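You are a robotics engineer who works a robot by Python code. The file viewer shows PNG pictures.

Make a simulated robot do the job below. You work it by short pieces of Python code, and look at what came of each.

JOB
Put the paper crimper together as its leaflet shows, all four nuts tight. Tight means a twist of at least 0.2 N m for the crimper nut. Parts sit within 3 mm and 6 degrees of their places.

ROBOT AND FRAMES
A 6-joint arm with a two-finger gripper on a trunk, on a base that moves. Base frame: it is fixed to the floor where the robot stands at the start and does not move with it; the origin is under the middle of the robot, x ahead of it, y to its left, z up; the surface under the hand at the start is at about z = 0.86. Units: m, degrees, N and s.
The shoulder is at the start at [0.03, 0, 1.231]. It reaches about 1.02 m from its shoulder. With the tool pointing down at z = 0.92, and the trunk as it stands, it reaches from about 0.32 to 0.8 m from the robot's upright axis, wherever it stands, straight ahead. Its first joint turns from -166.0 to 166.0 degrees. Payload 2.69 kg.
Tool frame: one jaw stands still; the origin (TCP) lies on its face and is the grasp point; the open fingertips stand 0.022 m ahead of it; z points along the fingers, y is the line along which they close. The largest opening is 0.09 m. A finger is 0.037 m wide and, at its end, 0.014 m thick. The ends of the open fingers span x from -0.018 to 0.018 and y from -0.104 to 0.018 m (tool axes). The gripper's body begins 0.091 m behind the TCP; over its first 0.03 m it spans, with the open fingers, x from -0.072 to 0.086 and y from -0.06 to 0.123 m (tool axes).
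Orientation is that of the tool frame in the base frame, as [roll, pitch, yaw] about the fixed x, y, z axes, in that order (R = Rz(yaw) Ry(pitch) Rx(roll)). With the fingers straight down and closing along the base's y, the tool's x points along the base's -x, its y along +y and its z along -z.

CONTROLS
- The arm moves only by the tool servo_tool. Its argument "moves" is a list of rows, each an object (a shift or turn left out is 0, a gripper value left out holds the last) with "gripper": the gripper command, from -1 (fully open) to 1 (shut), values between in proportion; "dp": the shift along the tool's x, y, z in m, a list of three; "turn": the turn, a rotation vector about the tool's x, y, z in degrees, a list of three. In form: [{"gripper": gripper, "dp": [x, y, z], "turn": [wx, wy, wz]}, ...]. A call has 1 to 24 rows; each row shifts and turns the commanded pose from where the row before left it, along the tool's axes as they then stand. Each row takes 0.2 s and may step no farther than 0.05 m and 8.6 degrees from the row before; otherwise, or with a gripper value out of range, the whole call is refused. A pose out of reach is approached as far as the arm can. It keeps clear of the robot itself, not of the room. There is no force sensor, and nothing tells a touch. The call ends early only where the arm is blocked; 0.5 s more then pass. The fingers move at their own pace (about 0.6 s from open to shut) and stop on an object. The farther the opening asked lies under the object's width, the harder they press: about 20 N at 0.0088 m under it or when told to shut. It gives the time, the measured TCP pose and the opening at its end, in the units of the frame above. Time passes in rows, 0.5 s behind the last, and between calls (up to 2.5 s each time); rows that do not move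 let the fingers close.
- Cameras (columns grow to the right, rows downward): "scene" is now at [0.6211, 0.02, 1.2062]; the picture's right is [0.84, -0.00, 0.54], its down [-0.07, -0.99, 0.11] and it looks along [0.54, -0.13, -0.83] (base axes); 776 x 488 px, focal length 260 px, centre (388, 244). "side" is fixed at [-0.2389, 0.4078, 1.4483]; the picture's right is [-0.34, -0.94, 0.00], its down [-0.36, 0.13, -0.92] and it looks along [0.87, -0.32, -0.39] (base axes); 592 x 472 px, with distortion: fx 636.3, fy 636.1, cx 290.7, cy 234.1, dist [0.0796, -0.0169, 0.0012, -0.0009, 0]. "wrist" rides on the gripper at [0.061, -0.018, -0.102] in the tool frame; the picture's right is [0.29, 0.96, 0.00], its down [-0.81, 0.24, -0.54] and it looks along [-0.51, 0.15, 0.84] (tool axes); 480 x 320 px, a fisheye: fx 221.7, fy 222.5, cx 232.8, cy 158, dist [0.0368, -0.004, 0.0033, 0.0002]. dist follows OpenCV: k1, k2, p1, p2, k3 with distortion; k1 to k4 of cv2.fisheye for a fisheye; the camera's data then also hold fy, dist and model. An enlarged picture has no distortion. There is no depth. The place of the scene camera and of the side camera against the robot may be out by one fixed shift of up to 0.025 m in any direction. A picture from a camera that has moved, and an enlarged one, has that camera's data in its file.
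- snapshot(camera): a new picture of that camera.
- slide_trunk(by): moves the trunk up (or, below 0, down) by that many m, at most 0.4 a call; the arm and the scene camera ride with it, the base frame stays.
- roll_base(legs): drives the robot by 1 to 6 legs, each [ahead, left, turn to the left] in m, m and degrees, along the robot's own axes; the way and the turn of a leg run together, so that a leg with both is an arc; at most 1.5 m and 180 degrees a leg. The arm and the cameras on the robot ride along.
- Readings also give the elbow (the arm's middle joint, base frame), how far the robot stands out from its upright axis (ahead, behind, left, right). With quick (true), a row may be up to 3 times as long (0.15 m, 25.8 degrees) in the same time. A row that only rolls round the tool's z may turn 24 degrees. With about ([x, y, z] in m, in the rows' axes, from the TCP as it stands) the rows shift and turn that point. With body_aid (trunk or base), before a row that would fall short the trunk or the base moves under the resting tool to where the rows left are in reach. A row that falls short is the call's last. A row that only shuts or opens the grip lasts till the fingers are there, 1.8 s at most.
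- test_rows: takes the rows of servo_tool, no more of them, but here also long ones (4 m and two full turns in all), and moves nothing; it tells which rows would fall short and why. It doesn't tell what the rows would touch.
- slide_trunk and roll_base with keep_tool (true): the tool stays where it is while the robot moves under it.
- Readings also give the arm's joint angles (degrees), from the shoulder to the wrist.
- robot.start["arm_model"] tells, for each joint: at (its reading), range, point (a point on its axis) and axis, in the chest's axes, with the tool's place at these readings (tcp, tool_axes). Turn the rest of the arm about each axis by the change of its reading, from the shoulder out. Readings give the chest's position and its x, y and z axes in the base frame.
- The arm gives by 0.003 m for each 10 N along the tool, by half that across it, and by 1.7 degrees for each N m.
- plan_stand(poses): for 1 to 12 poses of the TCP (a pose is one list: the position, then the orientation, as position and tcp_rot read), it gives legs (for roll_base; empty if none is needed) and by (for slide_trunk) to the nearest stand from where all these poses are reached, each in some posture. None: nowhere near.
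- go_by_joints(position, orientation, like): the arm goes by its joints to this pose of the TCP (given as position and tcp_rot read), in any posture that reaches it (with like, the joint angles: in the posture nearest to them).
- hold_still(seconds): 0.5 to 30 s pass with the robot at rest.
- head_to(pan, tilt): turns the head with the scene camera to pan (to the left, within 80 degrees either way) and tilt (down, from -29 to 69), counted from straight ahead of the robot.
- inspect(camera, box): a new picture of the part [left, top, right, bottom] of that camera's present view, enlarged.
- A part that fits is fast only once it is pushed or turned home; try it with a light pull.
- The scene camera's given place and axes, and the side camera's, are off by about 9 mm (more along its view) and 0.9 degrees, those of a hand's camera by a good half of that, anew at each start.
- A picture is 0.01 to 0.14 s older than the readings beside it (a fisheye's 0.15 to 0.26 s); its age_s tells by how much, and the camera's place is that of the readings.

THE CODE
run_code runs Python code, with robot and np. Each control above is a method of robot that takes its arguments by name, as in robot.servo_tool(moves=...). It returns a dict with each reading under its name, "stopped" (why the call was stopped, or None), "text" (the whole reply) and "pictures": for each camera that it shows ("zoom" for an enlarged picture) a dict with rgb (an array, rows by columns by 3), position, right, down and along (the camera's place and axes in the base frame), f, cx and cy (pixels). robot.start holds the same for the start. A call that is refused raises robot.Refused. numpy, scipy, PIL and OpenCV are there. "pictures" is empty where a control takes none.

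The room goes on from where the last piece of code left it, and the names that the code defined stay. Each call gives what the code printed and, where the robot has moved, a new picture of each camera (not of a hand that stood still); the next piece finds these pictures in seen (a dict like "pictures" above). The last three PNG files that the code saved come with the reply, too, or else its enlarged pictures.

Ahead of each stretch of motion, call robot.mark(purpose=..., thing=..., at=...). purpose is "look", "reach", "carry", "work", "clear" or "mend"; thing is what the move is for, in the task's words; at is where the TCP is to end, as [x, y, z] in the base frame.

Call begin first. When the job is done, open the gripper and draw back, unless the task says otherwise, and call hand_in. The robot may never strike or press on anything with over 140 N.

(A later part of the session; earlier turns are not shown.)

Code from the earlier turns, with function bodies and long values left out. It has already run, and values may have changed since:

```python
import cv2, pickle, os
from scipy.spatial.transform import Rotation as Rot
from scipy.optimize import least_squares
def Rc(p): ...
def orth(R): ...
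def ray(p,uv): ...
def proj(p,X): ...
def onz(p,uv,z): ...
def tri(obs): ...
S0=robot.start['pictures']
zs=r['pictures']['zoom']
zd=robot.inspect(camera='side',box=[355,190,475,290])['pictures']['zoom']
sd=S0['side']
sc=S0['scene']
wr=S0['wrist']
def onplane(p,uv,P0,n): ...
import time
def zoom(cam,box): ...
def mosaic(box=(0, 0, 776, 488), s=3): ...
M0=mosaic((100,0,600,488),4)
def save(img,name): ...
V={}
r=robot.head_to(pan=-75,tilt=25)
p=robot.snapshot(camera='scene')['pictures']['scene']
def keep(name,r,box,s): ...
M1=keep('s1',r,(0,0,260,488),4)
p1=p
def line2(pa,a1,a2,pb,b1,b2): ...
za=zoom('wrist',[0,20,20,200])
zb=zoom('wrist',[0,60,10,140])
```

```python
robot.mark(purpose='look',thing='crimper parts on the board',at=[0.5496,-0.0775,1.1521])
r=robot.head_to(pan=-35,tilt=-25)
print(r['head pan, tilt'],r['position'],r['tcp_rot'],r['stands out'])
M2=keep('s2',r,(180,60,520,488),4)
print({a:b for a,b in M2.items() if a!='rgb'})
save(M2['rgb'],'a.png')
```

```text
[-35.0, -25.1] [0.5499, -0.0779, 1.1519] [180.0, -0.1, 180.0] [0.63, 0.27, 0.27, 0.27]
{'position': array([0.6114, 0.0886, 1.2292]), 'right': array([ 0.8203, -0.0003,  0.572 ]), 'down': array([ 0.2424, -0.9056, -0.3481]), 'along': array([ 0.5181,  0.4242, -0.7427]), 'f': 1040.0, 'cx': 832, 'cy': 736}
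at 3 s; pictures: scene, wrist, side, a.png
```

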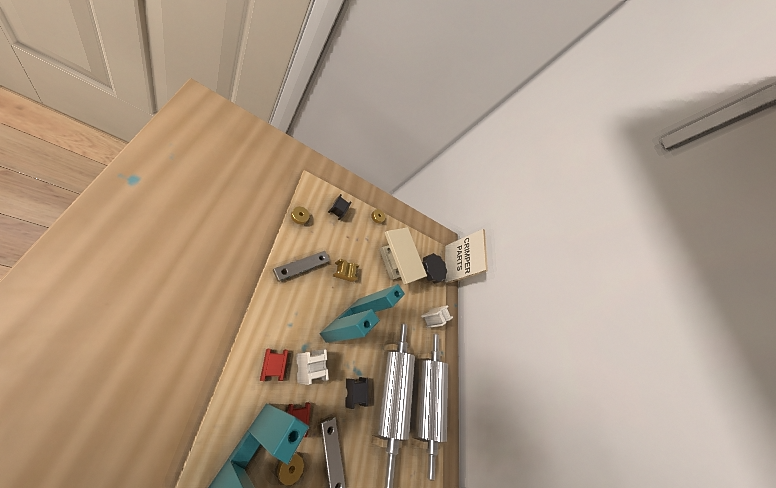

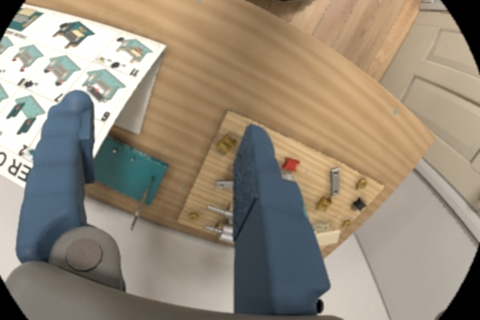

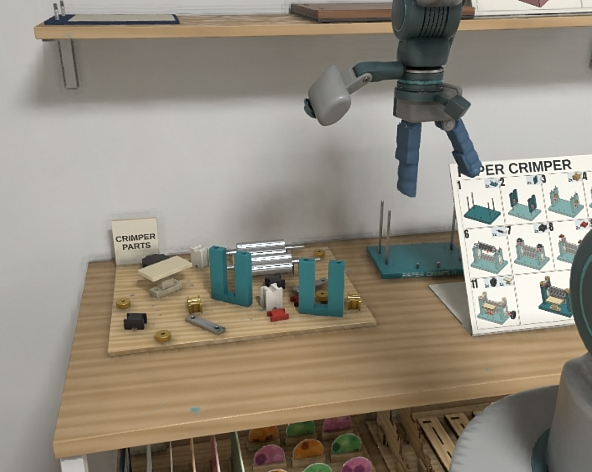

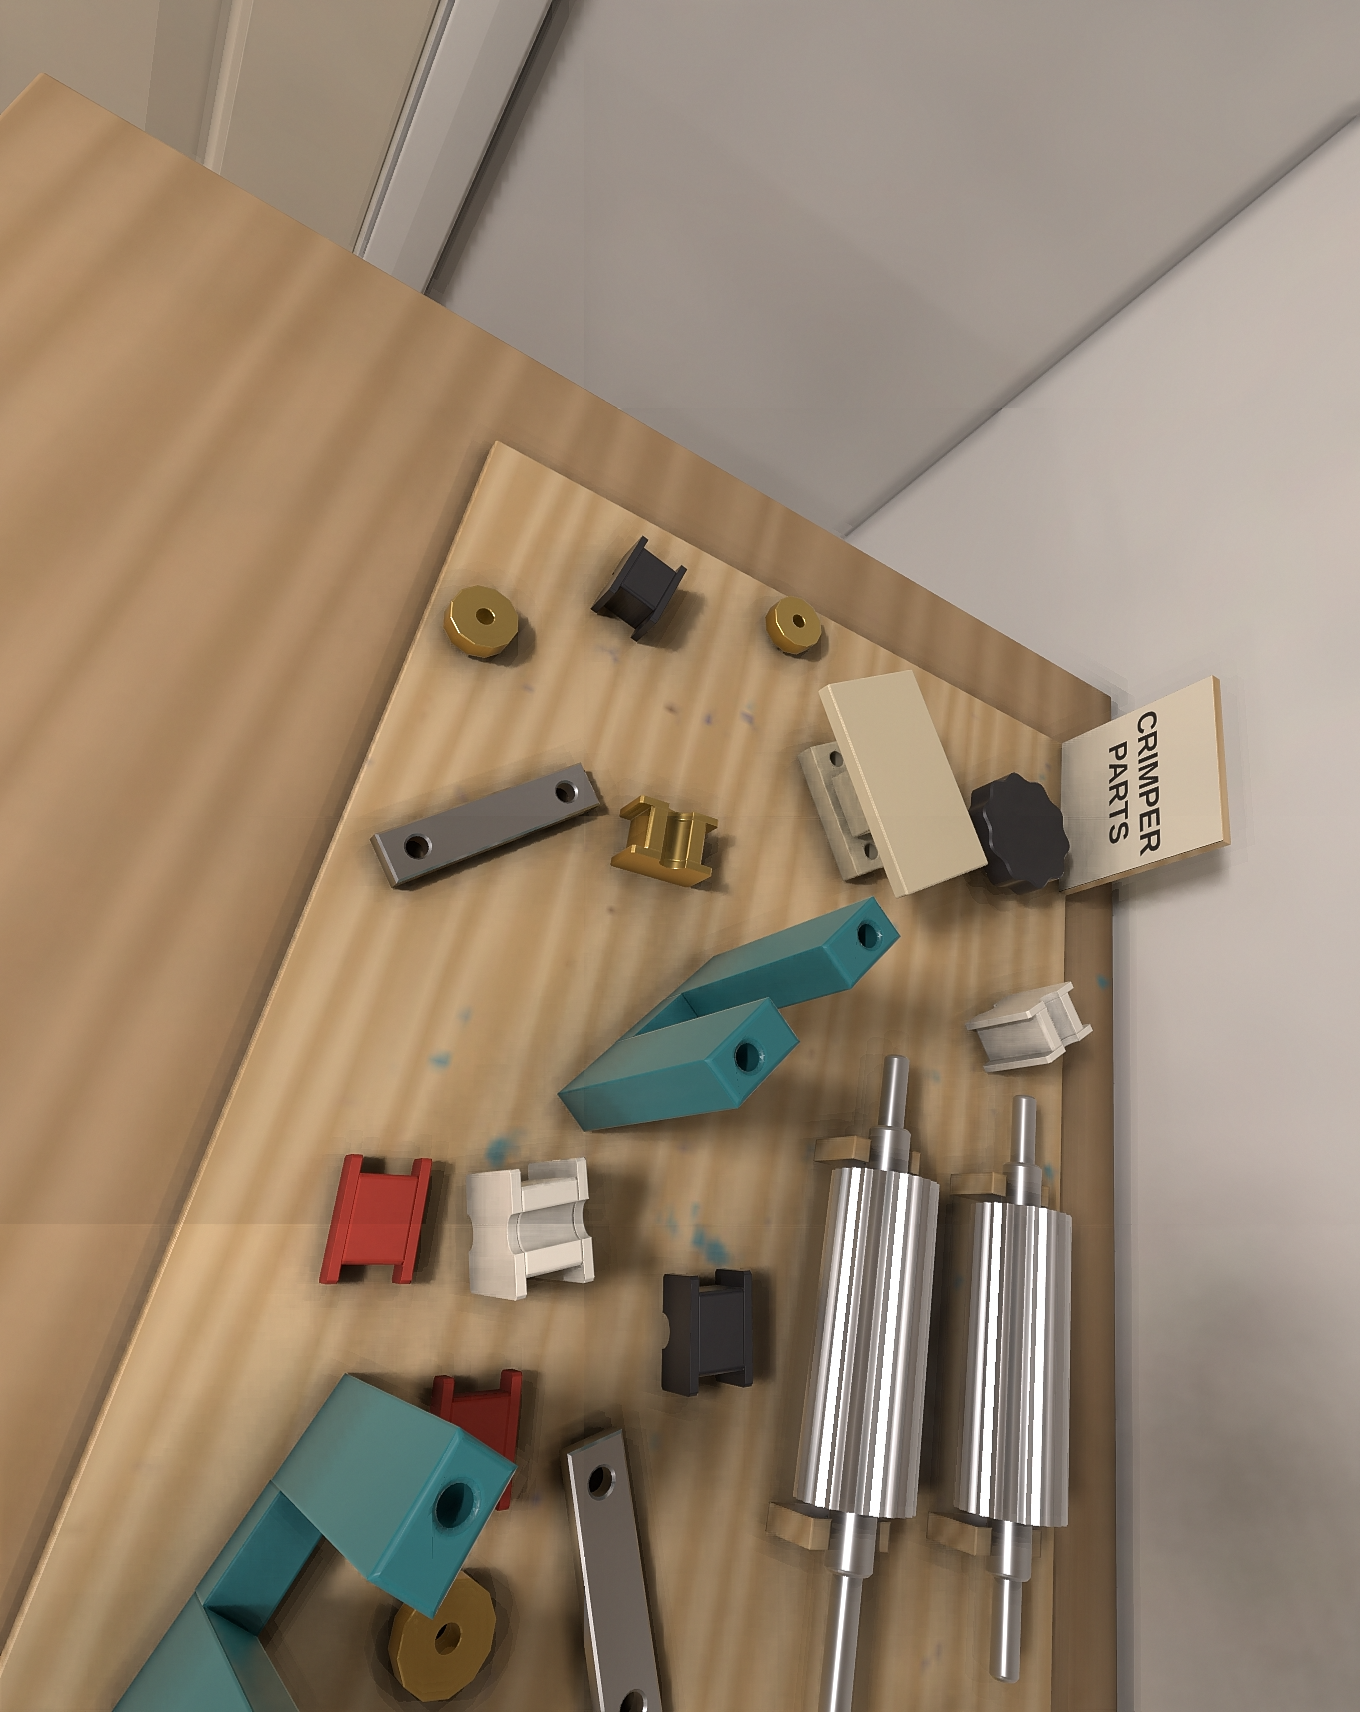

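```python
def Rt(rot): return Rot.from_euler('xyz',rot,degrees=True).as_matrix()
A=[];b=[]
for k in('s0','s1','s2'):
    v=V[k];R=Rt(v['rot']);p=v['scene']
    rel=R.T@(p['position']-v['pos']);Rr=R.T@orth(Rc(p)); print(k,v['head'],rel,'\n',Rr)
    A.append(np.c_[np.eye(3),Rr]);b.append(rel)
x,res,_,_=np.linalg.lstsq(np.vstack(A),np.concatenate(b),rcond=None);print(x,np.vstack(A)@x-np.concatenate(b))
zl=zoom('side',[440,145,592,345])
zw=zoom('wrist',[0,0,180,200])
for n,a,b_ in [('BL',(306,452),(355,313)),('n11',(313,332),(322,338)),('n6',(293,209),(295,381)),('n7',(397,201),(225,350)),('n8',(491,195),(148,330)),('n9',(586,187),(47,290)),('n2',(378,88),(158,414)),('n3',(473,81),(62,382))]:
    print(n,*tri([(zl,a),(zw,b_)]))
```

```text
s0 [-32.7, 7.7] [-0.0714  0.0975 -0.0542] 
 [[-0.8408  0.0723 -0.5365]
 [-0.0001 -0.9911 -0.1333]
 [-0.5414 -0.112   0.8333]]
s1 [-74.9, 25.1] [-0.1231  0.0582 -0.1306] 
 [[-0.2603  0.4089 -0.8747]
 [-0.0007 -0.906  -0.4233]
 [-0.9655 -0.1096  0.2361]]
s2 [-35.0, -25.1] [-0.0614  0.1665 -0.0774] 
 [[-0.8193 -0.243  -0.5194]
 [-0.0003 -0.9056  0.4242]
 [-0.5734  0.3477  0.7418]]
[-0.0011  0.0897 -0.1635 -0.     -0.025   0.1278] [-0.     -0.0001 -0.      0.      0.      0.      0.      0.     -0.    ]
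BL [ 0.5435 -0.204   0.8661] [0.0025 0.0025]
n11 [ 0.5804 -0.2266  0.941 ] [0.0019 0.0019]
n6 [ 0.6165 -0.2234  1.0241] [0.0022 0.0022]
n7 [ 0.6009 -0.3     1.0241] [0.0041 0.0041]
n8 [ 0.609 -0.393  1.011] [0.0056 0.0056]
n9 [ 0.5949 -0.473   1.0123] [0.0039 0.0039]
n2 [ 0.6508 -0.3121  1.0943] [0.0027 0.0027]
n3 [ 0.6438 -0.3918  1.0902] [0.0056 0.0056]
at 3 s; pictures: 063_zoom.png, 064_zoom.png
```

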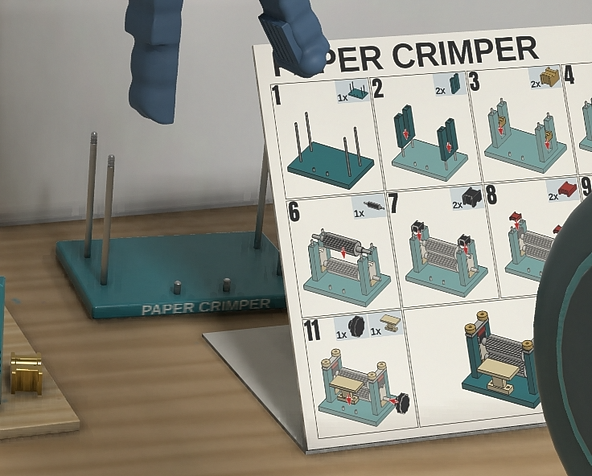

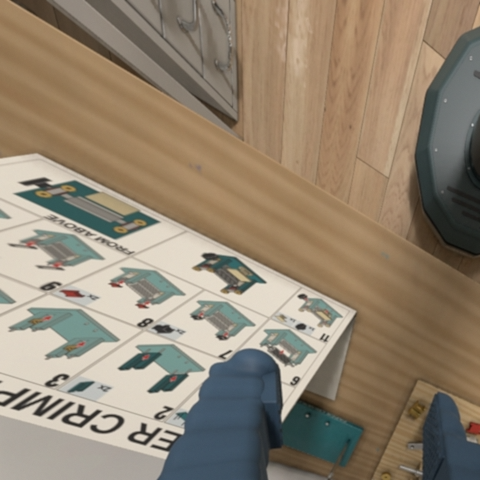

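```python
HEADP=np.array([-0.0011,0.0897,-0.1635]);HEADC=np.array([0,-0.025,0.1278])
def headpose(pan,tilt):
    a,b=np.radians([pan,tilt])
    right=np.array([-np.cos(a),0,np.sin(a)]); al=np.array([np.sin(a)*np.cos(b),-np.sin(b),np.cos(a)*np.cos(b)]); dn=np.cross(al,right)
    R=np.c_[right,dn,al]; return HEADP+R@HEADC,R
print(headpose(-35,-25.1))
RAW={c:{k:v for k,v in S0[c].items() if k in('f','fy','cx','cy','dist','model')} for c in S0}
SZ={'scene':(776,488),'side':(592,472),'wrist':(480,320)}; ZS={'scene':(776,488),'side':(592,476),'wrist':(480,480)}
def rawpx(cam,n):
    n=np.array(n,float).reshape(-1,2)
    p=dict(RAW[cam],position=np.zeros(3),right=[1,0,0],down=[0,1,0],along=[0,0,1]); return proj(p,np.c_[n,np.ones(len(n))]).reshape(-1,2)
def mos(cam,xr,yr,f):
    W,H=int((xr[1]-xr[0])*f),int((yr[1]-yr[0])*f); cx,cy=-xr[0]*f,-yr[0]*f
    tw,th=ZS[cam][0]/f,ZS[cam][1]/f
    nx=max(1,int(np.ceil((xr[1]-xr[0]-tw)/(0.9*tw)-1e-6))+1); ny=max(1,int(np.ceil((yr[1]-yr[0]-th)/(0.9*th)-1e-6))+1)
    xs=np.linspace(xr[0]+tw/2,xr[1]-tw/2,nx) if nx>1 else [np.mean(xr)]; ys=np.linspace(yr[0]+th/2,yr[1]-th/2,ny) if ny>1 else [np.mean(yr)]
    acc=np.zeros((H,W,3),np.float32);ws=np.zeros((H,W),np.float32);first=None
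    for y in ys:
        for x in xs:
            q=rawpx(cam,[(x-tw/2,y),(x+tw/2,y),(x,y-th/2),(x,y+th/2)])
            box=np.array([q[0,0],q[2,1],q[1,0],q[3,1]]); box=np.clip(box,0,np.tile(SZ[cam],2))
            if box[2]-box[0]<6 or box[3]-box[1]<6: continue
            z=zoom(cam,box); first=first or z; h,w=z['rgb'].shape[:2]
            k=f/z['f']; M=np.array([[k,0,cx-k*z['cx']],[0,k,cy-k*z['cy']]])
            wt=np.minimum.outer(np.minimum(np.arange(h)+1,h-np.arange(h)),np.minimum(np.arange(w)+1,w-np.arange(w))).astype(np.float32).clip(0,40)
            wt=cv2.warpAffine(wt,M,(W,H),flags=cv2.INTER_LINEAR)
            acc+=cv2.warpAffine(z['rgb'],M,(W,H),flags=cv2.INTER_CUBIC,borderMode=cv2.BORDER_REPLICATE)*wt[...,None]; ws+=wt
    p={k:np.array(first[k]) for k in('position','right','down','along')}; p.update(f=float(f),cx=cx,cy=cy,rgb=(acc/np.maximum(ws,1e-6)[...,None]).clip(0,255).astype(np.uint8),cam=cam); return p
t0=time.time()
SD0=mos('side',(-0.30,0.30),(-0.07,0.20),3600); print(time.time()-t0)
WR0=mos('wrist',(-1.5,0.9),(-0.5,0.55),900); print(time.time()-t0)
save(cv2.resize(WR0['rgb'],None,fx=0.6,fy=0.6,interpolation=cv2.INTER_AREA),'a.png')
save(SD0['rgb'][120:950,:1250],'b.png')
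```

```text
(array([-0.0614,  0.1666, -0.0774]), array([[-0.8192, -0.2433, -0.5194],
       [ 0.    , -0.9056,  0.4242],
       [-0.5736,  0.3475,  0.7418]]))
12.01255202293396
27.131064891815186
at 3 s; pictures: a.png, b.png
```

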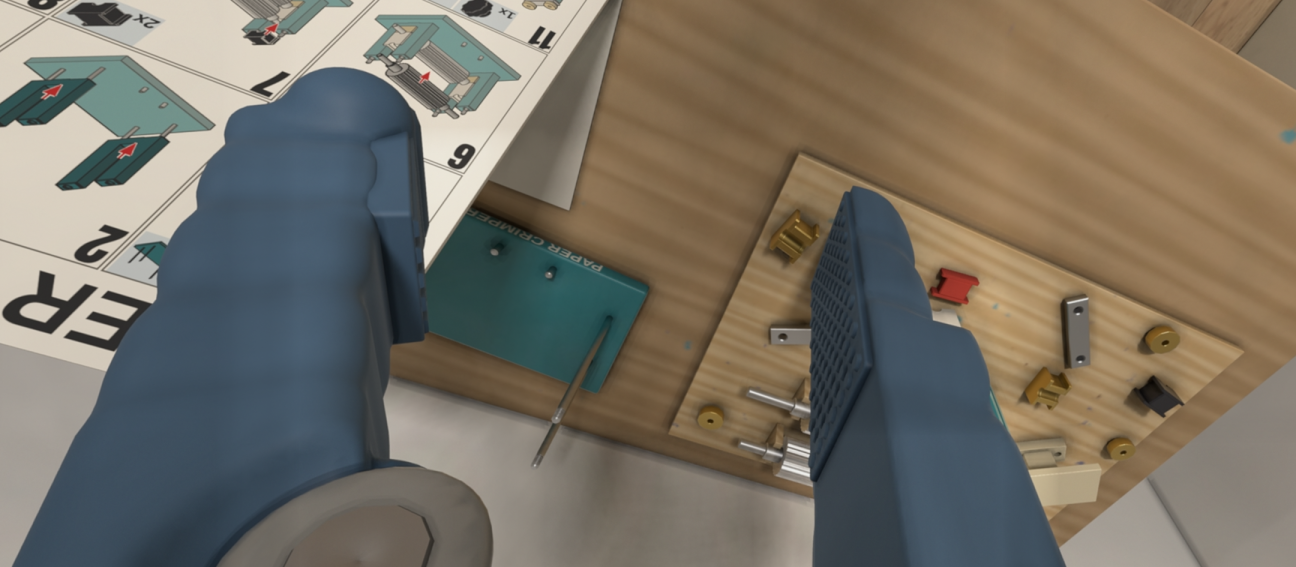

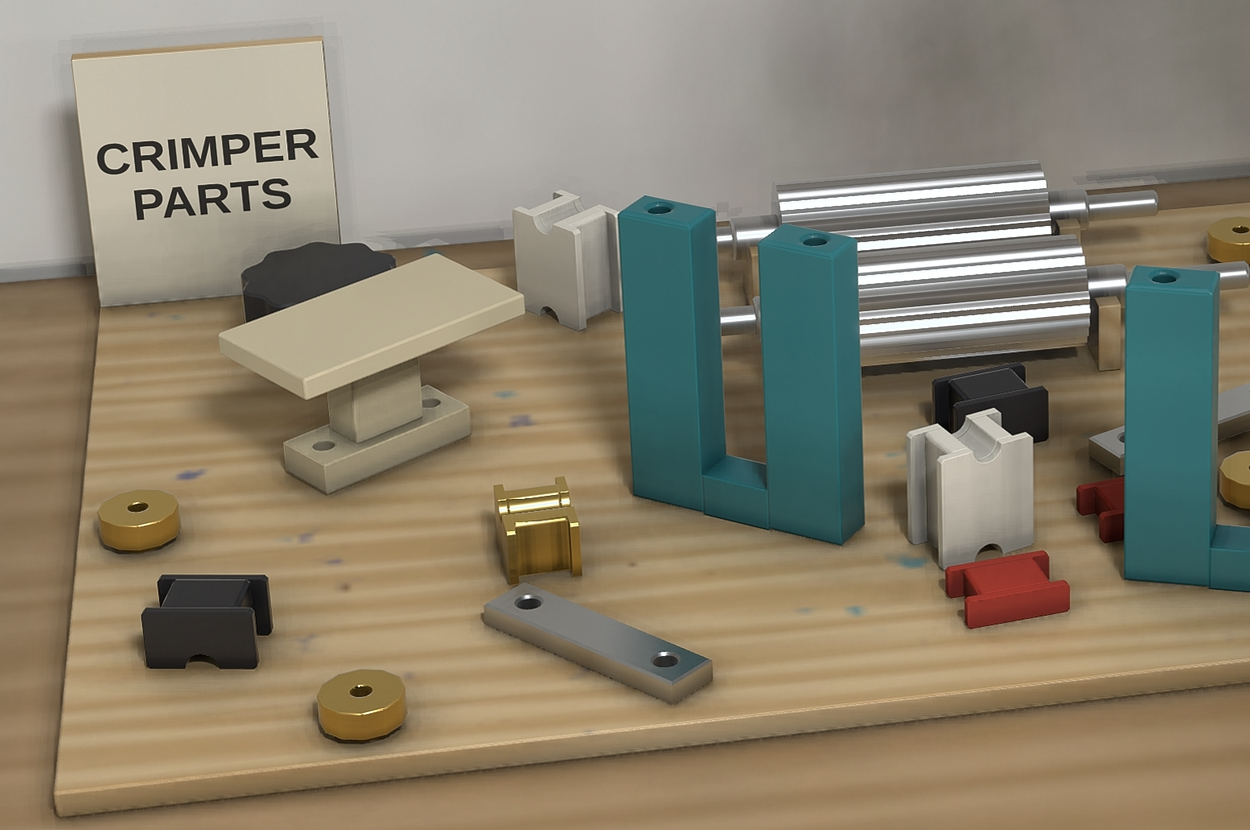

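```python
for m in (M0,M1,M2,zs): m['cam']='scene'
zd['cam']='side'
CAL={'scene':np.zeros(9),'side':np.zeros(6),'wrist':np.zeros(6)}
def cal(p,C=None):
    C=C or CAL; c=C[p['cam']]; R=orth(Rc(p)); o=np.array(p['position'])+R@c[:3]
    if p['cam']=='scene': o=o+c[6:9]
    R=R@Rot.from_rotvec(c[3:6]).as_matrix()
    q=dict(p); q.update(position=o,right=R[:,0],down=R[:,1],along=R[:,2]); return q
OBS=[]
def addobs(view,d,off=(0,0),sc=1.,sig=2.):
    for n,uv in d.items(): OBS.append((view,n,np.array(uv,float)*sc+off,sig*sc))
addobs(M0,dict(s1a=(246,156),s1b=(416,99),fBa=(661,373),fBb=(797,248),fAb=(410,750),fAa=(284,982),s2a=(538,836),s2b=(579,993),nA=(423,928),nB=(841,1076),bFR=(42,1143),bBR=(896,1141),bBL=(1040,108),sgR=(1237,205),t1=(935,230),t2=(835,259)),(480,0))
addobs(M2,dict(s1a=(418,846),s1b=(566,792),fBa=(748,1056),fBb=(869,935),fAb=(455,1504),s2a=(601,1480),nA=(448,1637),nC=(485,616),nD=(798,621),bFL=(497,441),bBL=(1063,744),sgR=(1223,840),sgL=(1213,678),t1=(987,864),t2=(904,892),t3=(828,684),t4=(912,670)))
addobs(M1,dict(nB=(541,170),bBR=(693,256),pFL=(611,692),pBL=(819,621),pBR=(851,1061),pFR=(674,1204),g1=(224,857),g2=(255,998),cFL=(57,600),cBL=(655,487),cBR=(706,954),cFR=(208,1253)),(0,500))
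addobs(SD0,dict(s1a=(665,660),s1b=(528,602),fBa=(814,241),fBb=(659,209),fAb=(1164,278),nC=(361,691),nD=(138,507),nB=(1240,229),bFL=(56,797),bBL=(101,306),sgL=(72,59),sgR=(323,40),t1=(523,295),t2=(304,383),t3=(219,338),t4=(436,254)),(0,120))
addobs(WR0,dict(s1a=(1078,310),s1b=(1079,356),nC=(1164,342),nD=(1123,451),nB=(711,420),s2b=(780,338),bFR=(800,153),bFL=(1243,351),bBR=(669,432),g1=(550,275),g2=(496,251),pFL=(556,419),pBL=(535,465),cFL=(648,291),cBL=(598,392)),sc=1/0.6,sig=1.5)
addobs(zs,dict(pFL=(469,217),pBL=(558,201),g1=(275,211),g2=(258,290),cFL=(273,56),cBL=(459,57),cBR=(398,357),cFR=(200,419)))
addobs(zd,dict(pFL=(177,97),pBL=(143,52),g1=(308,349),g2=(406,344),cFL=(141,400),cBL=(68,268),cBR=(478,247)))
names=sorted({o[1] for o in OBS})
X0={n:tri([(o[0],o[2]) for o in OBS if o[1]==n])[0] if sum(o[1]==n for o in OBS)>1 else np.array([0.77,-0.334,1.0]) for n in names}
PRI={'scene':np.r_[.007,.007,.012,[np.radians(.7)]*3,[.008]*3],'side':np.r_[.012,.012,.015,[np.radians(.7)]*3],'wrist':np.r_[.004,.004,.006,[np.radians(.4)]*3]}
def unpack(x):
    C={'scene':x[:9],'side':x[9:15],'wrist':x[15:21]}; return C,{n:x[21+3*i:24+3*i] for i,n in enumerate(names)}
groups=[('nA','nB','nC','nD'),('s1a','s1b','s2a','s2b'),('fAa','fAb','fBa','fBb'),('bFL','bFR','bBL','bBR'),('pFL','pFR','pBL','pBR'),('cFL','cFR','cBL','cBR'),('t1','t2','t3','t4'),('g1','g2')]
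def res(x):
    C,X=unpack(x); cv={}
    out=[]
    for v,n,uv,s in OBS:
        if id(v) not in cv: cv[id(v)]=cal(v,C)
        out.append((proj(cv[id(v)],X[n])-uv)/s)
    for k in C: out.append(C[k]/PRI[k])
    for g in groups: out.append(np.array([X[n][2]-X[g[0]][2] for n in g[1:]])/0.0002)
    out.append((X['pFL']+X['pBR']-X['pFR']-X['pBL'])/0.0002)
    return np.concatenate(out)
x0=np.r_[np.zeros(21),np.concatenate([X0[n] for n in names])]
s=least_squares(res,x0,x_scale=0.01,loss='soft_l1')
C,X=unpack(s.x); cov=np.sqrt(np.diag(np.linalg.inv(s.jac.T@s.jac)))
for k in C: print(k,C[k])
print(cov[:21])
rr=res(s.x)[:2*len(OBS)].reshape(-1,2); print('rms',rr.std(), [(o[1],r_.round(1)) for o,r_ in zip(OBS,rr) if np.hypot(*r_)>1.5])
for n in names: print(n,X[n])
CAL={k:v.copy() for k,v in C.items()}
```

```text
scene [ 0.0084 -0.0002  0.0038  0.0058 -0.0013 -0.0182 -0.0037  0.002  -0.0065]
side [ 0.0019  0.0013 -0.0002 -0.0033 -0.0046 -0.0009]
wrist [-0.0006  0.0016 -0.0017  0.002  -0.0054 -0.0048]
[0.0012 0.0012 0.0022 0.0023 0.0027 0.001  0.0048 0.004  0.0051 0.0058 0.006  0.0138 0.0027 0.003  0.0018 0.0037 0.0039 0.0051 0.0047 0.004  0.002 ]
rms 11.463682594968649 [('t1', array([-0.9,  2.5])), ('t3', array([43.7, -1.5])), ('t4', array([ 0.2, 80.7])), ('t1', array([-46.9, -15.6])), ('t2', array([104.1, -37.8])), ('t4', array([-0.8, 29.4])), ('s2b', array([ 2.3, -1.3])), ('cFL', array([-0. ,  3.4])), ('cFR', array([-1.7, -0.5]))]
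bBL [1.0245 0.3415 0.8646]
bBR [ 0.9657 -0.1131  0.8646]
bFL [0.6937 0.3871 0.8646]
bFR [ 0.6307 -0.066   0.8646]
cBL [ 0.9218 -0.1892  0.8702]
cBR [ 0.8777 -0.3826  0.8702]
cFL [ 0.7881 -0.1591  0.8702]
cFR [ 0.7431 -0.351   0.8702]
fAa [ 0.6754 -0.0095  0.9704]
fAb [0.7036 0.0409 0.9704]
fBa [0.7675 0.1351 0.9704]
fBb [0.8087 0.1755 0.9704]
g1 [ 0.7831 -0.2355  0.8836]
g2 [ 0.7733 -0.2781  0.8836]
nA [ 0.7384 -0.0072  0.8776]
nB [ 0.9193 -0.0745  0.8776]
nC [0.6994 0.297  0.8776]
nD [0.8376 0.3468 0.8776]
pBL [ 0.8787 -0.1989  0.9915]
pBR [ 0.8427 -0.3543  0.9915]
pFL [ 0.8226 -0.1861  0.9915]
pFR [ 0.7865 -0.3415  0.9915]
s1a [0.6925 0.2064 0.8736]
s1b [0.7408 0.2381 0.8735]
s2a [0.7805 0.023  0.8736]
s2b [ 0.7972 -0.0326  0.8736]
sgL [1.0263 0.3412 0.9633]
sgR [1.0125 0.253  0.9645]
t1 [0.9136 0.2352 0.9141]
t2 [0.8691 0.2149 0.914 ]
t3 [0.8768 0.3119 0.9141]
t4 [0.8735 0.2407 0.9142]
at 3 s; pictures: none, as the robot has not moved
```

```python
mp={'t1':'t2','t2':'t3','t3':'t4','t4':'t1'}
OBS=[(v,mp[n] if (v is SD0 and n in mp) else n,uv,s_) for v,n,uv,s_ in OBS]
X0={n:tri([(cal(o[0]),o[2]) for o in OBS if o[1]==n])[0] if sum(o[1]==n for o in OBS)>1 else X[n] for n in names}
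x0=np.r_[s.x[:21],np.concatenate([X0[n] for n in names])]
s=least_squares(res,x0,x_scale=0.01,loss='soft_l1')
C,X=unpack(s.x);CAL={k:v.copy() for k,v in C.items()}
for k in C: print(k,C[k])
rr=res(s.x)[:2*len(OBS)].reshape(-1,2); print('rms',rr.std())
print({n:X[n].round(4).tolist() for n in names})
m0,m1,m2,sd0,wr0=[cal(v) for v in (M0,M1,M2,SD0,WR0)]
def T2(a,b): return tri([(m2,a),(sd0,np.add(b,(0,120)))])[0]
zb=X['bFL'][2]; zf=X['fAa'][2]
def dims(P):
    P=np.array(P); d=np.diff(np.r_[P,P[:1]],axis=0); return np.linalg.norm(d,axis=1).round(4), np.degrees(np.arctan2(d[:,1],d[:,0])).round(1),P.mean(0)
o0=np.array((480,0))
print('frA leg',dims([onz(m0,o0+u,zf) for u in [(402,690),(461,730),(405,833),(346,794)]]))
print('frA leg2',dims([onz(m0,o0+u,zf) for u in [(285,893),(349,935),(292,1042),(225,1011)]]))
print('strap',dims([onz(m0,o0+u,X['s1a'][2]) for u in [(190,133),(431,57),(460,119),(233,203)]]))
print('table',dims([X[n] for n in('t1','t2','t3','t4')]))
print('base',dims([X[n] for n in('cFL','cBL','cBR','cFR')]))
print('posts',dims([X[n] for n in('pFL','pBL','pBR','pFR')]))
save(SD0['rgb'][100:800,1000:2160],'a.png')
save(cv2.resize(M0['rgb'][480:1180,650:1250],None,fx=1.7,fy=1.7,interpolation=cv2.INTER_CUBIC),'b.png')
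```

```text
scene [ 0.0085  0.0002  0.0037  0.0069 -0.0014 -0.0178 -0.0036  0.0022 -0.0067]
side [ 0.0024  0.0003 -0.0007 -0.0043 -0.0051 -0.0003]
wrist [-0.0006  0.0015 -0.0015  0.0019 -0.0049 -0.0045]
rms 0.48804949666399067
{'bBL': [1.0246, 0.342, 0.8646], 'bBR': [0.9656, -0.1127, 0.8646], 'bFL': [0.6938, 0.3875, 0.8646], 'bFR': [0.6308, -0.0658, 0.8646], 'cBL': [0.9221, -0.189, 0.8696], 'cBR': [0.878, -0.3825, 0.8696], 'cFL': [0.7883, -0.159, 0.8696], 'cFR': [0.7434, -0.351, 0.8696], 'fAa': [0.6754, -0.0094, 0.9703], 'fAb': [0.7037, 0.041, 0.9703], 'fBa': [0.7676, 0.1353, 0.9703], 'fBb': [0.8088, 0.1758, 0.9703], 'g1': [0.7833, -0.2354, 0.883], 'g2': [0.7735, -0.2781, 0.883], 'nA': [0.7385, -0.0069, 0.8775], 'nB': [0.9192, -0.0741, 0.8775], 'nC': [0.6995, 0.2974, 0.8775], 'nD': [0.8378, 0.3472, 0.8775], 'pBL': [0.8789, -0.1988, 0.9911], 'pBR': [0.8429, -0.3542, 0.9911], 'pFL': [0.8227, -0.186, 0.9911], 'pFR': [0.7867, -0.3414, 0.9911], 's1a': [0.6926, 0.2067, 0.8735], 's1b': [0.7408, 0.2384, 0.8735], 's2a': [0.7806, 0.0232, 0.8735], 's2b': [0.7972, -0.0324, 0.8735], 'sgL': [1.0265, 0.3416, 0.9632], 'sgR': [1.0127, 0.2533, 0.9644], 't1': [0.9098, 0.2336, 0.919], 't2': [0.8652, 0.2119, 0.919], 't3': [0.8263, 0.2919, 0.919], 't4': [0.8702, 0.3133, 0.919]}
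frA leg (array([0.0156, 0.0271, 0.0152, 0.0264]), array([ -29.4, -119.6,  147.8,   61.2]), array([0.7025, 0.0385, 0.9703]))
frA leg2 (array([0.0162, 0.0261, 0.0154, 0.0276]), array([ -35.3, -119.1,  149.7,   62.5]), array([ 0.6765, -0.0069,  0.9703]))
strap (array([0.0802, 0.0163, 0.0792, 0.0173]), array([  33.2,  -56.8, -146.1,  126.3]), array([0.7168, 0.2226, 0.8735]))
table (array([0.0496, 0.089 , 0.0489, 0.089 ]), array([-154. ,  115.9,   26. ,  -63.6]), array([0.8679, 0.2626, 0.919 ]))
base (array([0.1372, 0.1984, 0.1383, 0.1972]), array([ -12.7, -102.8,  166.8,   76.8]), array([ 0.8329, -0.2704,  0.8696]))
posts (array([0.0577, 0.1595, 0.0576, 0.1595]), array([ -12.9, -103. ,  167.1,   77. ]), array([ 0.8328, -0.2701,  0.9911]))
at 3 s; pictures: a.png, b.png
```

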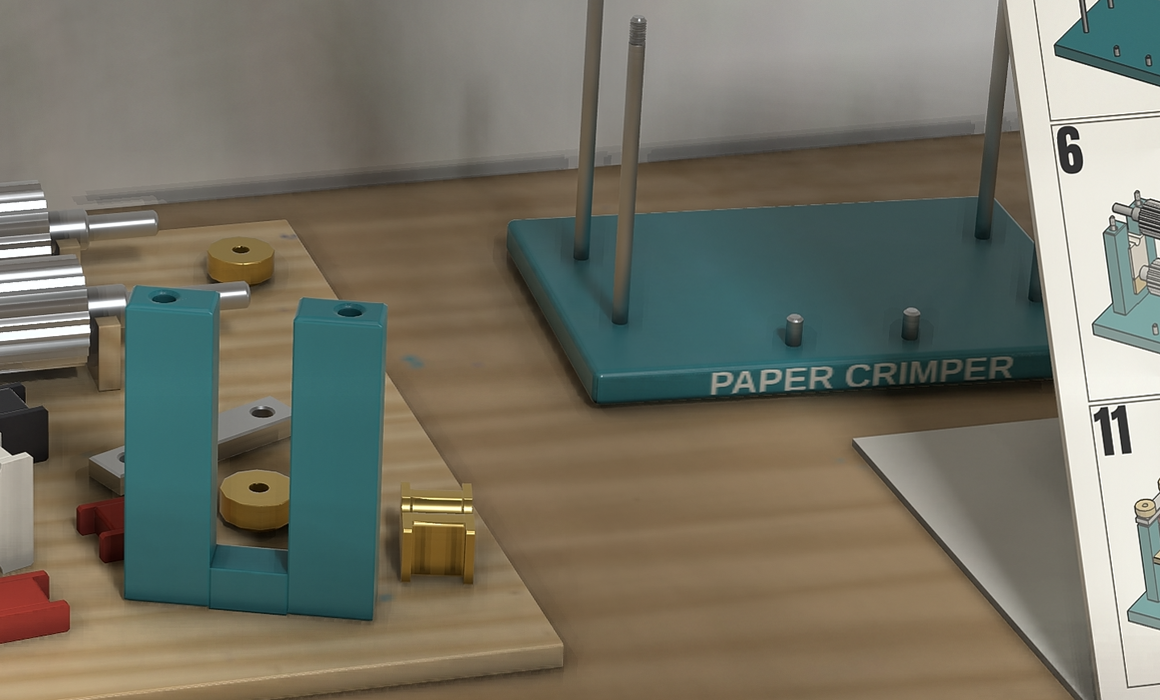

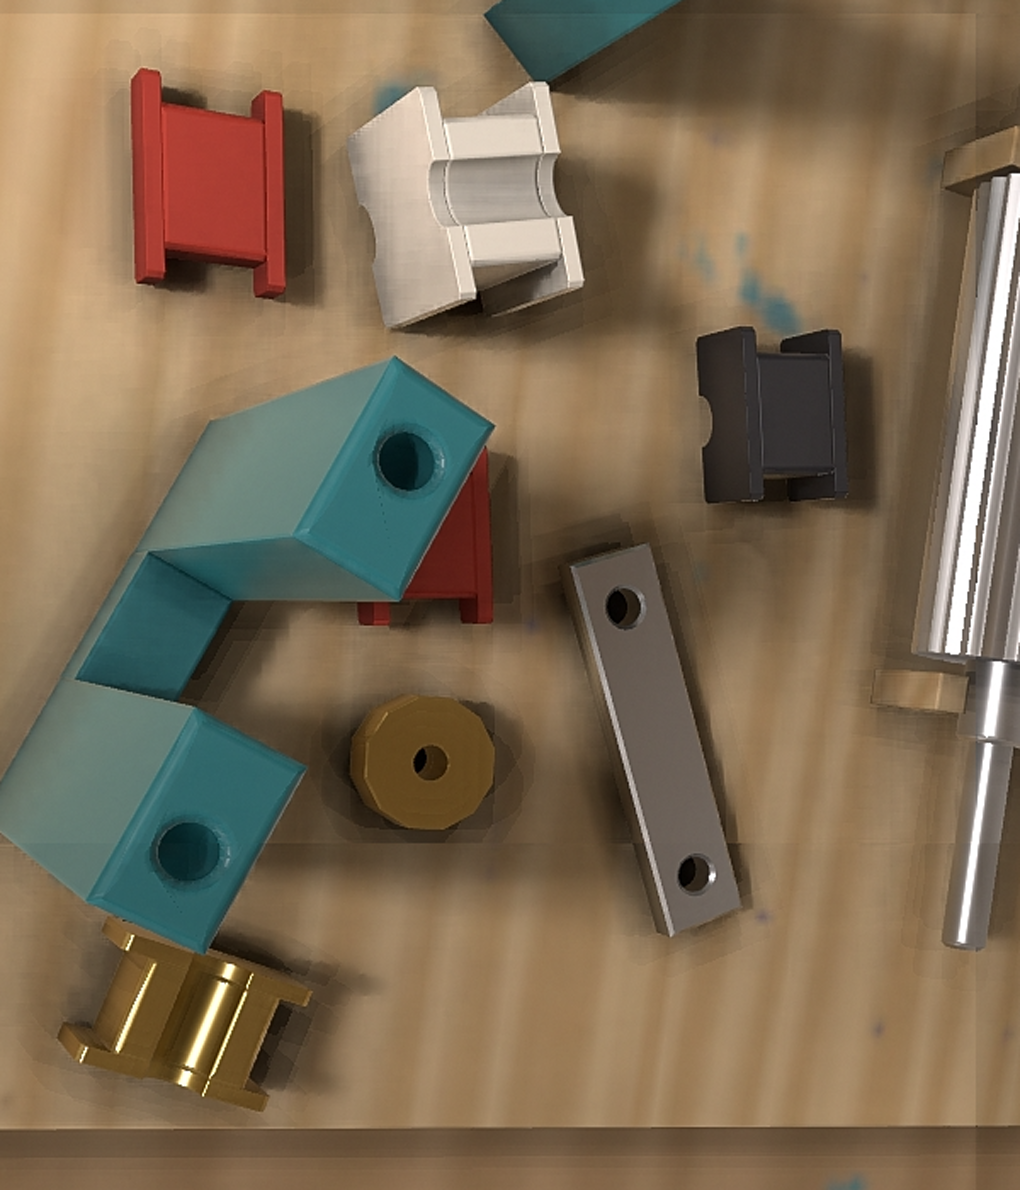

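```python
def pose(r): return np.array(r['position']),Rt(r['tcp_rot'])
P_,R_=V['s2']['pos'],Rt(V['s2']['rot'])
SG=mos('side',(0.10,0.32),(-0.40,-0.04),3600)
def drawl(img,p,A,B,col=(255,0,0),off=(0,0),sc=1,n=1):
    q=(proj(p,np.array([A,B]))-off)*sc
    cv2.line(img,tuple(np.round(q[0]*16).astype(int)),tuple(np.round(q[1]*16).astype(int)),col,n,cv2.LINE_AA,4)
def boxedges(lo,hi):
    c=np.array([[x,y,z] for x in(lo[0],hi[0]) for y in(lo[1],hi[1]) for z in(lo[2],hi[2])])
    return [(c[i],c[j]) for i in range(8) for j in range(i) if bin(i^j).count('1')==1]
img=SG['rgb'].copy(); sg=cal(SG)
for a,b in boxedges((-.0185,0,-.091),(.0185,.018,.022)): drawl(img,sg,P_+R_@a,P_+R_@b)
for z in np.arange(-.08,.021,.02): drawl(img,sg,P_+R_@(.0185,0,z),P_+R_@(.0185,-.1,z),(255,255,0))
for y in np.arange(-.1,.001,.02): drawl(img,sg,P_+R_@(.0185,y,-.08),P_+R_@(.0185,y,.02),(255,255,0))
save(img,'a.png')
img=WR0['rgb'].copy()
for a,b in boxedges((-.0185,0,-.06),(.0185,.018,.022)): drawl(img,wr0,P_+R_@a,P_+R_@b)
for z in np.arange(-.06,.021,.01): drawl(img,wr0,P_+R_@(-.0185,0,z),P_+R_@(.0185,0,z),(255,255,0))
drawl(img,wr0,P_+R_@(0,0,-.06),P_+R_@(0,0,.022),(0,255,0))
save(img[200:,1200:1900],'b.png')
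```

```text
at 3 s; pictures: a.png, b.png
```

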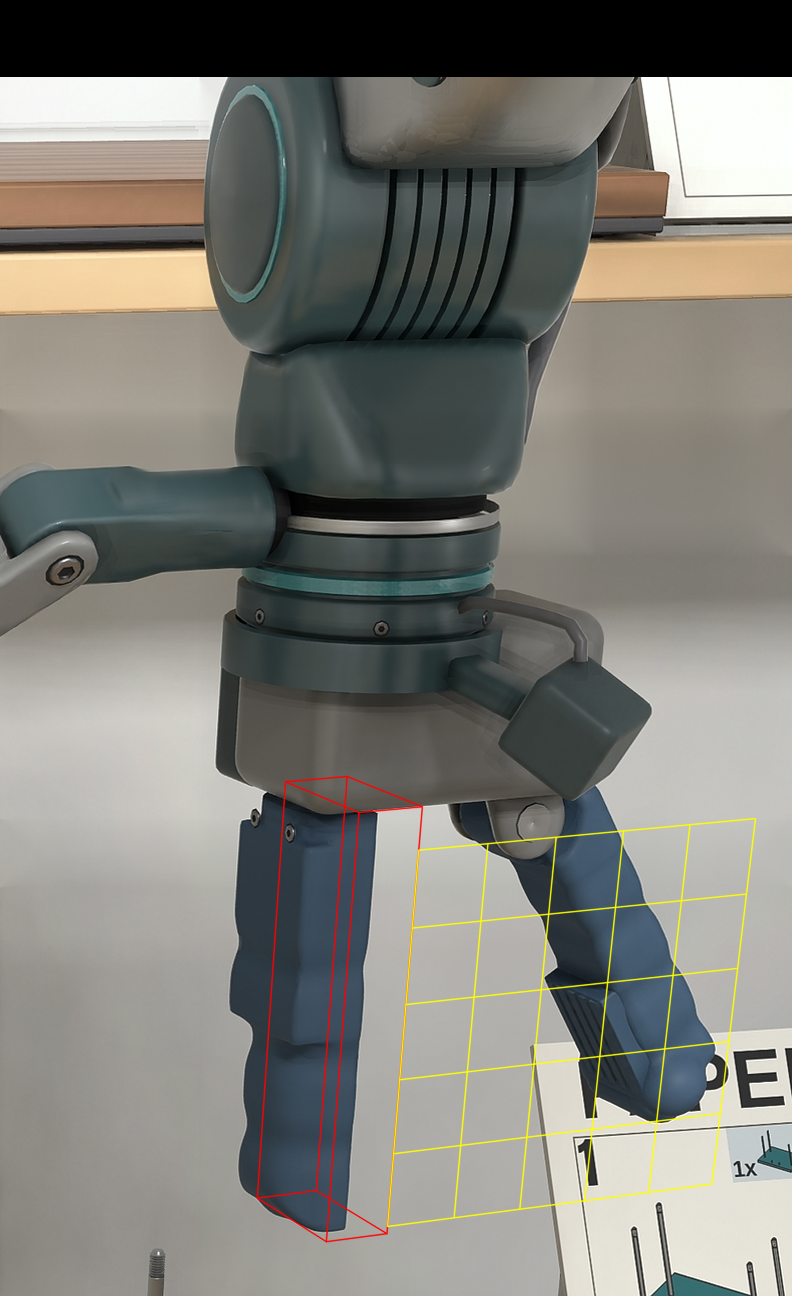

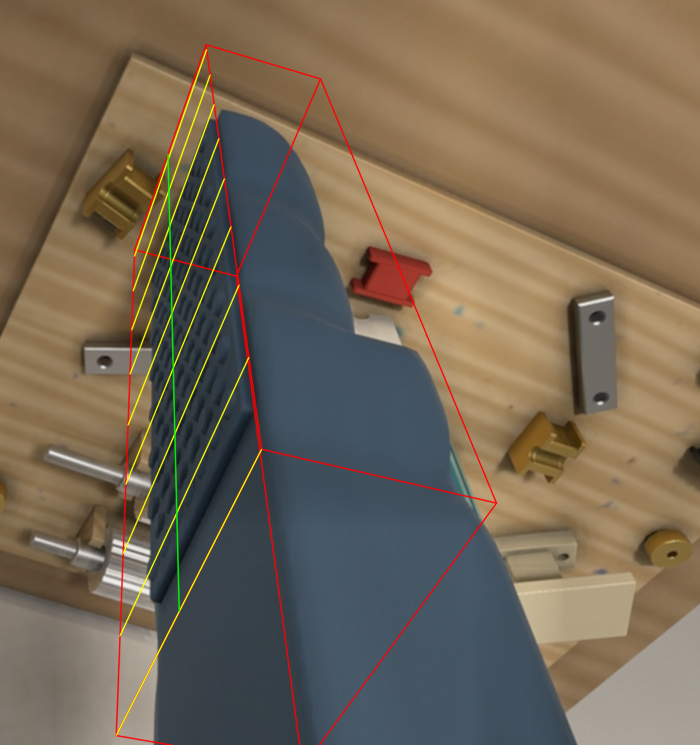

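```python
zl['cam']='side';zw['cam']='wrist';p1['cam']='scene'
sdc=cal(dict(sd,cam='side'));scc=cal(dict(sc,cam='scene'));wrc=cal(dict(wr,cam='wrist'))
L=[]
for n,a,b_ in [('BL',(306,452),(355,313)),('n11',(313,332),(322,338)),('n6',(293,209),(295,381)),('n7',(397,201),(225,350)),('n8',(491,195),(148,330)),('n9',(586,187),(47,290)),('n2',(378,88),(158,414)),('n3',(473,81),(62,382))]:
    P,e=tri([(cal(zl),a),(cal(zw),b_)]);L.append(P);print(n,P,e)
L=np.array(L);c=L.mean(0);nL=np.linalg.svd(L-c)[2][2];print(nL)
for n,uv in [('TL',(252,44)),('T mid',(590,23)),('BL',(306,452))]: print(n,onplane(cal(zl),uv,c,nL))
print('BR',onplane(cal(zw),(37,154),c,nL))
zt=0.857
print('foot',onz(sd0,(1853,540),zt),onz(scc,(319,387),zt),onz(scc,(137,431),zt))
print('edge',[onz(sdc,uv,zt) for uv in[(57,443),(300,408),(560,362)]],[onz(cal(zw),uv,zt) for uv in [(2,1),(240,140),(478,283)]])
print('shelf',*line2(cal(p1),(668,5),(527,485),sdc,(100,37),(385,30)),sep='\n')
print('back',[onz(cal(p1),uv,zt) for uv in [(172,5),(239,455)]],onz(m2,(1111,697),zt),onz(m2,(44,74),zt))
print('base rim',[onz(cal(zw),uv,0.2) for uv in [(415,150),(440,235),(440,55)]])
```

```text
BL [ 0.5474 -0.2076  0.8574] [0.0005 0.0005]
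n11 [ 0.586  -0.2312  0.9321] [0.0011 0.0011]
n6 [ 0.6255 -0.2297  1.0144] [0.0005 0.0005]
n7 [ 0.6078 -0.3066  1.0167] [0.0001 0.0001]
n8 [ 0.6146 -0.3989  1.0056] [0.0006 0.0006]
n9 [ 0.5984 -0.4763  1.0095] [0.0018 0.0018]
n2 [ 0.661  -0.3206  1.0873] [0.0018 0.0018]
n3 [ 0.6488 -0.3957  1.0869] [0.0003 0.0003]
[ 0.8843 -0.0793 -0.4601]
TL [ 0.6844 -0.2198  1.1244]
T mid [ 0.6562 -0.5074  1.1198]
BL [ 0.5469 -0.2065  0.8579]
BR [ 0.4839 -0.6773  0.818 ]
foot [ 0.7347 -0.2331  0.857 ] [ 0.7323 -0.2331  0.857 ] [ 0.5403 -0.2105  0.857 ]
edge [array([0.51  , 0.4679, 0.857 ]), array([0.464 , 0.1402, 0.857 ]), array([ 0.4347, -0.2921,  0.857 ])] [array([ 0.3688, -0.5891,  0.857 ]), array([ 0.3958, -0.37  ,  0.857 ]), array([ 0.4438, -0.0175,  0.857 ])]
shelf
[ 0.1401  0.9901 -0.0051]
[[ 0.8314  0.2     1.34  ]
 [ 0.8031  0.      1.341 ]
 [ 0.7748 -0.2     1.342 ]
 [ 0.7536 -0.35    1.3428]]
back [array([1.0501, 0.1304, 0.857 ]), array([ 0.9213, -0.7378,  0.857 ])] [1.081  0.3925 0.857 ] [0.5136 0.4721 0.857 ]
base rim [array([ 0.0911, -0.2502,  0.2   ]), array([ 0.2677, -0.0973,  0.2   ]), array([-0.0987, -0.2279,  0.2   ])]
at 3 s; pictures: none, as the robot has not moved
```

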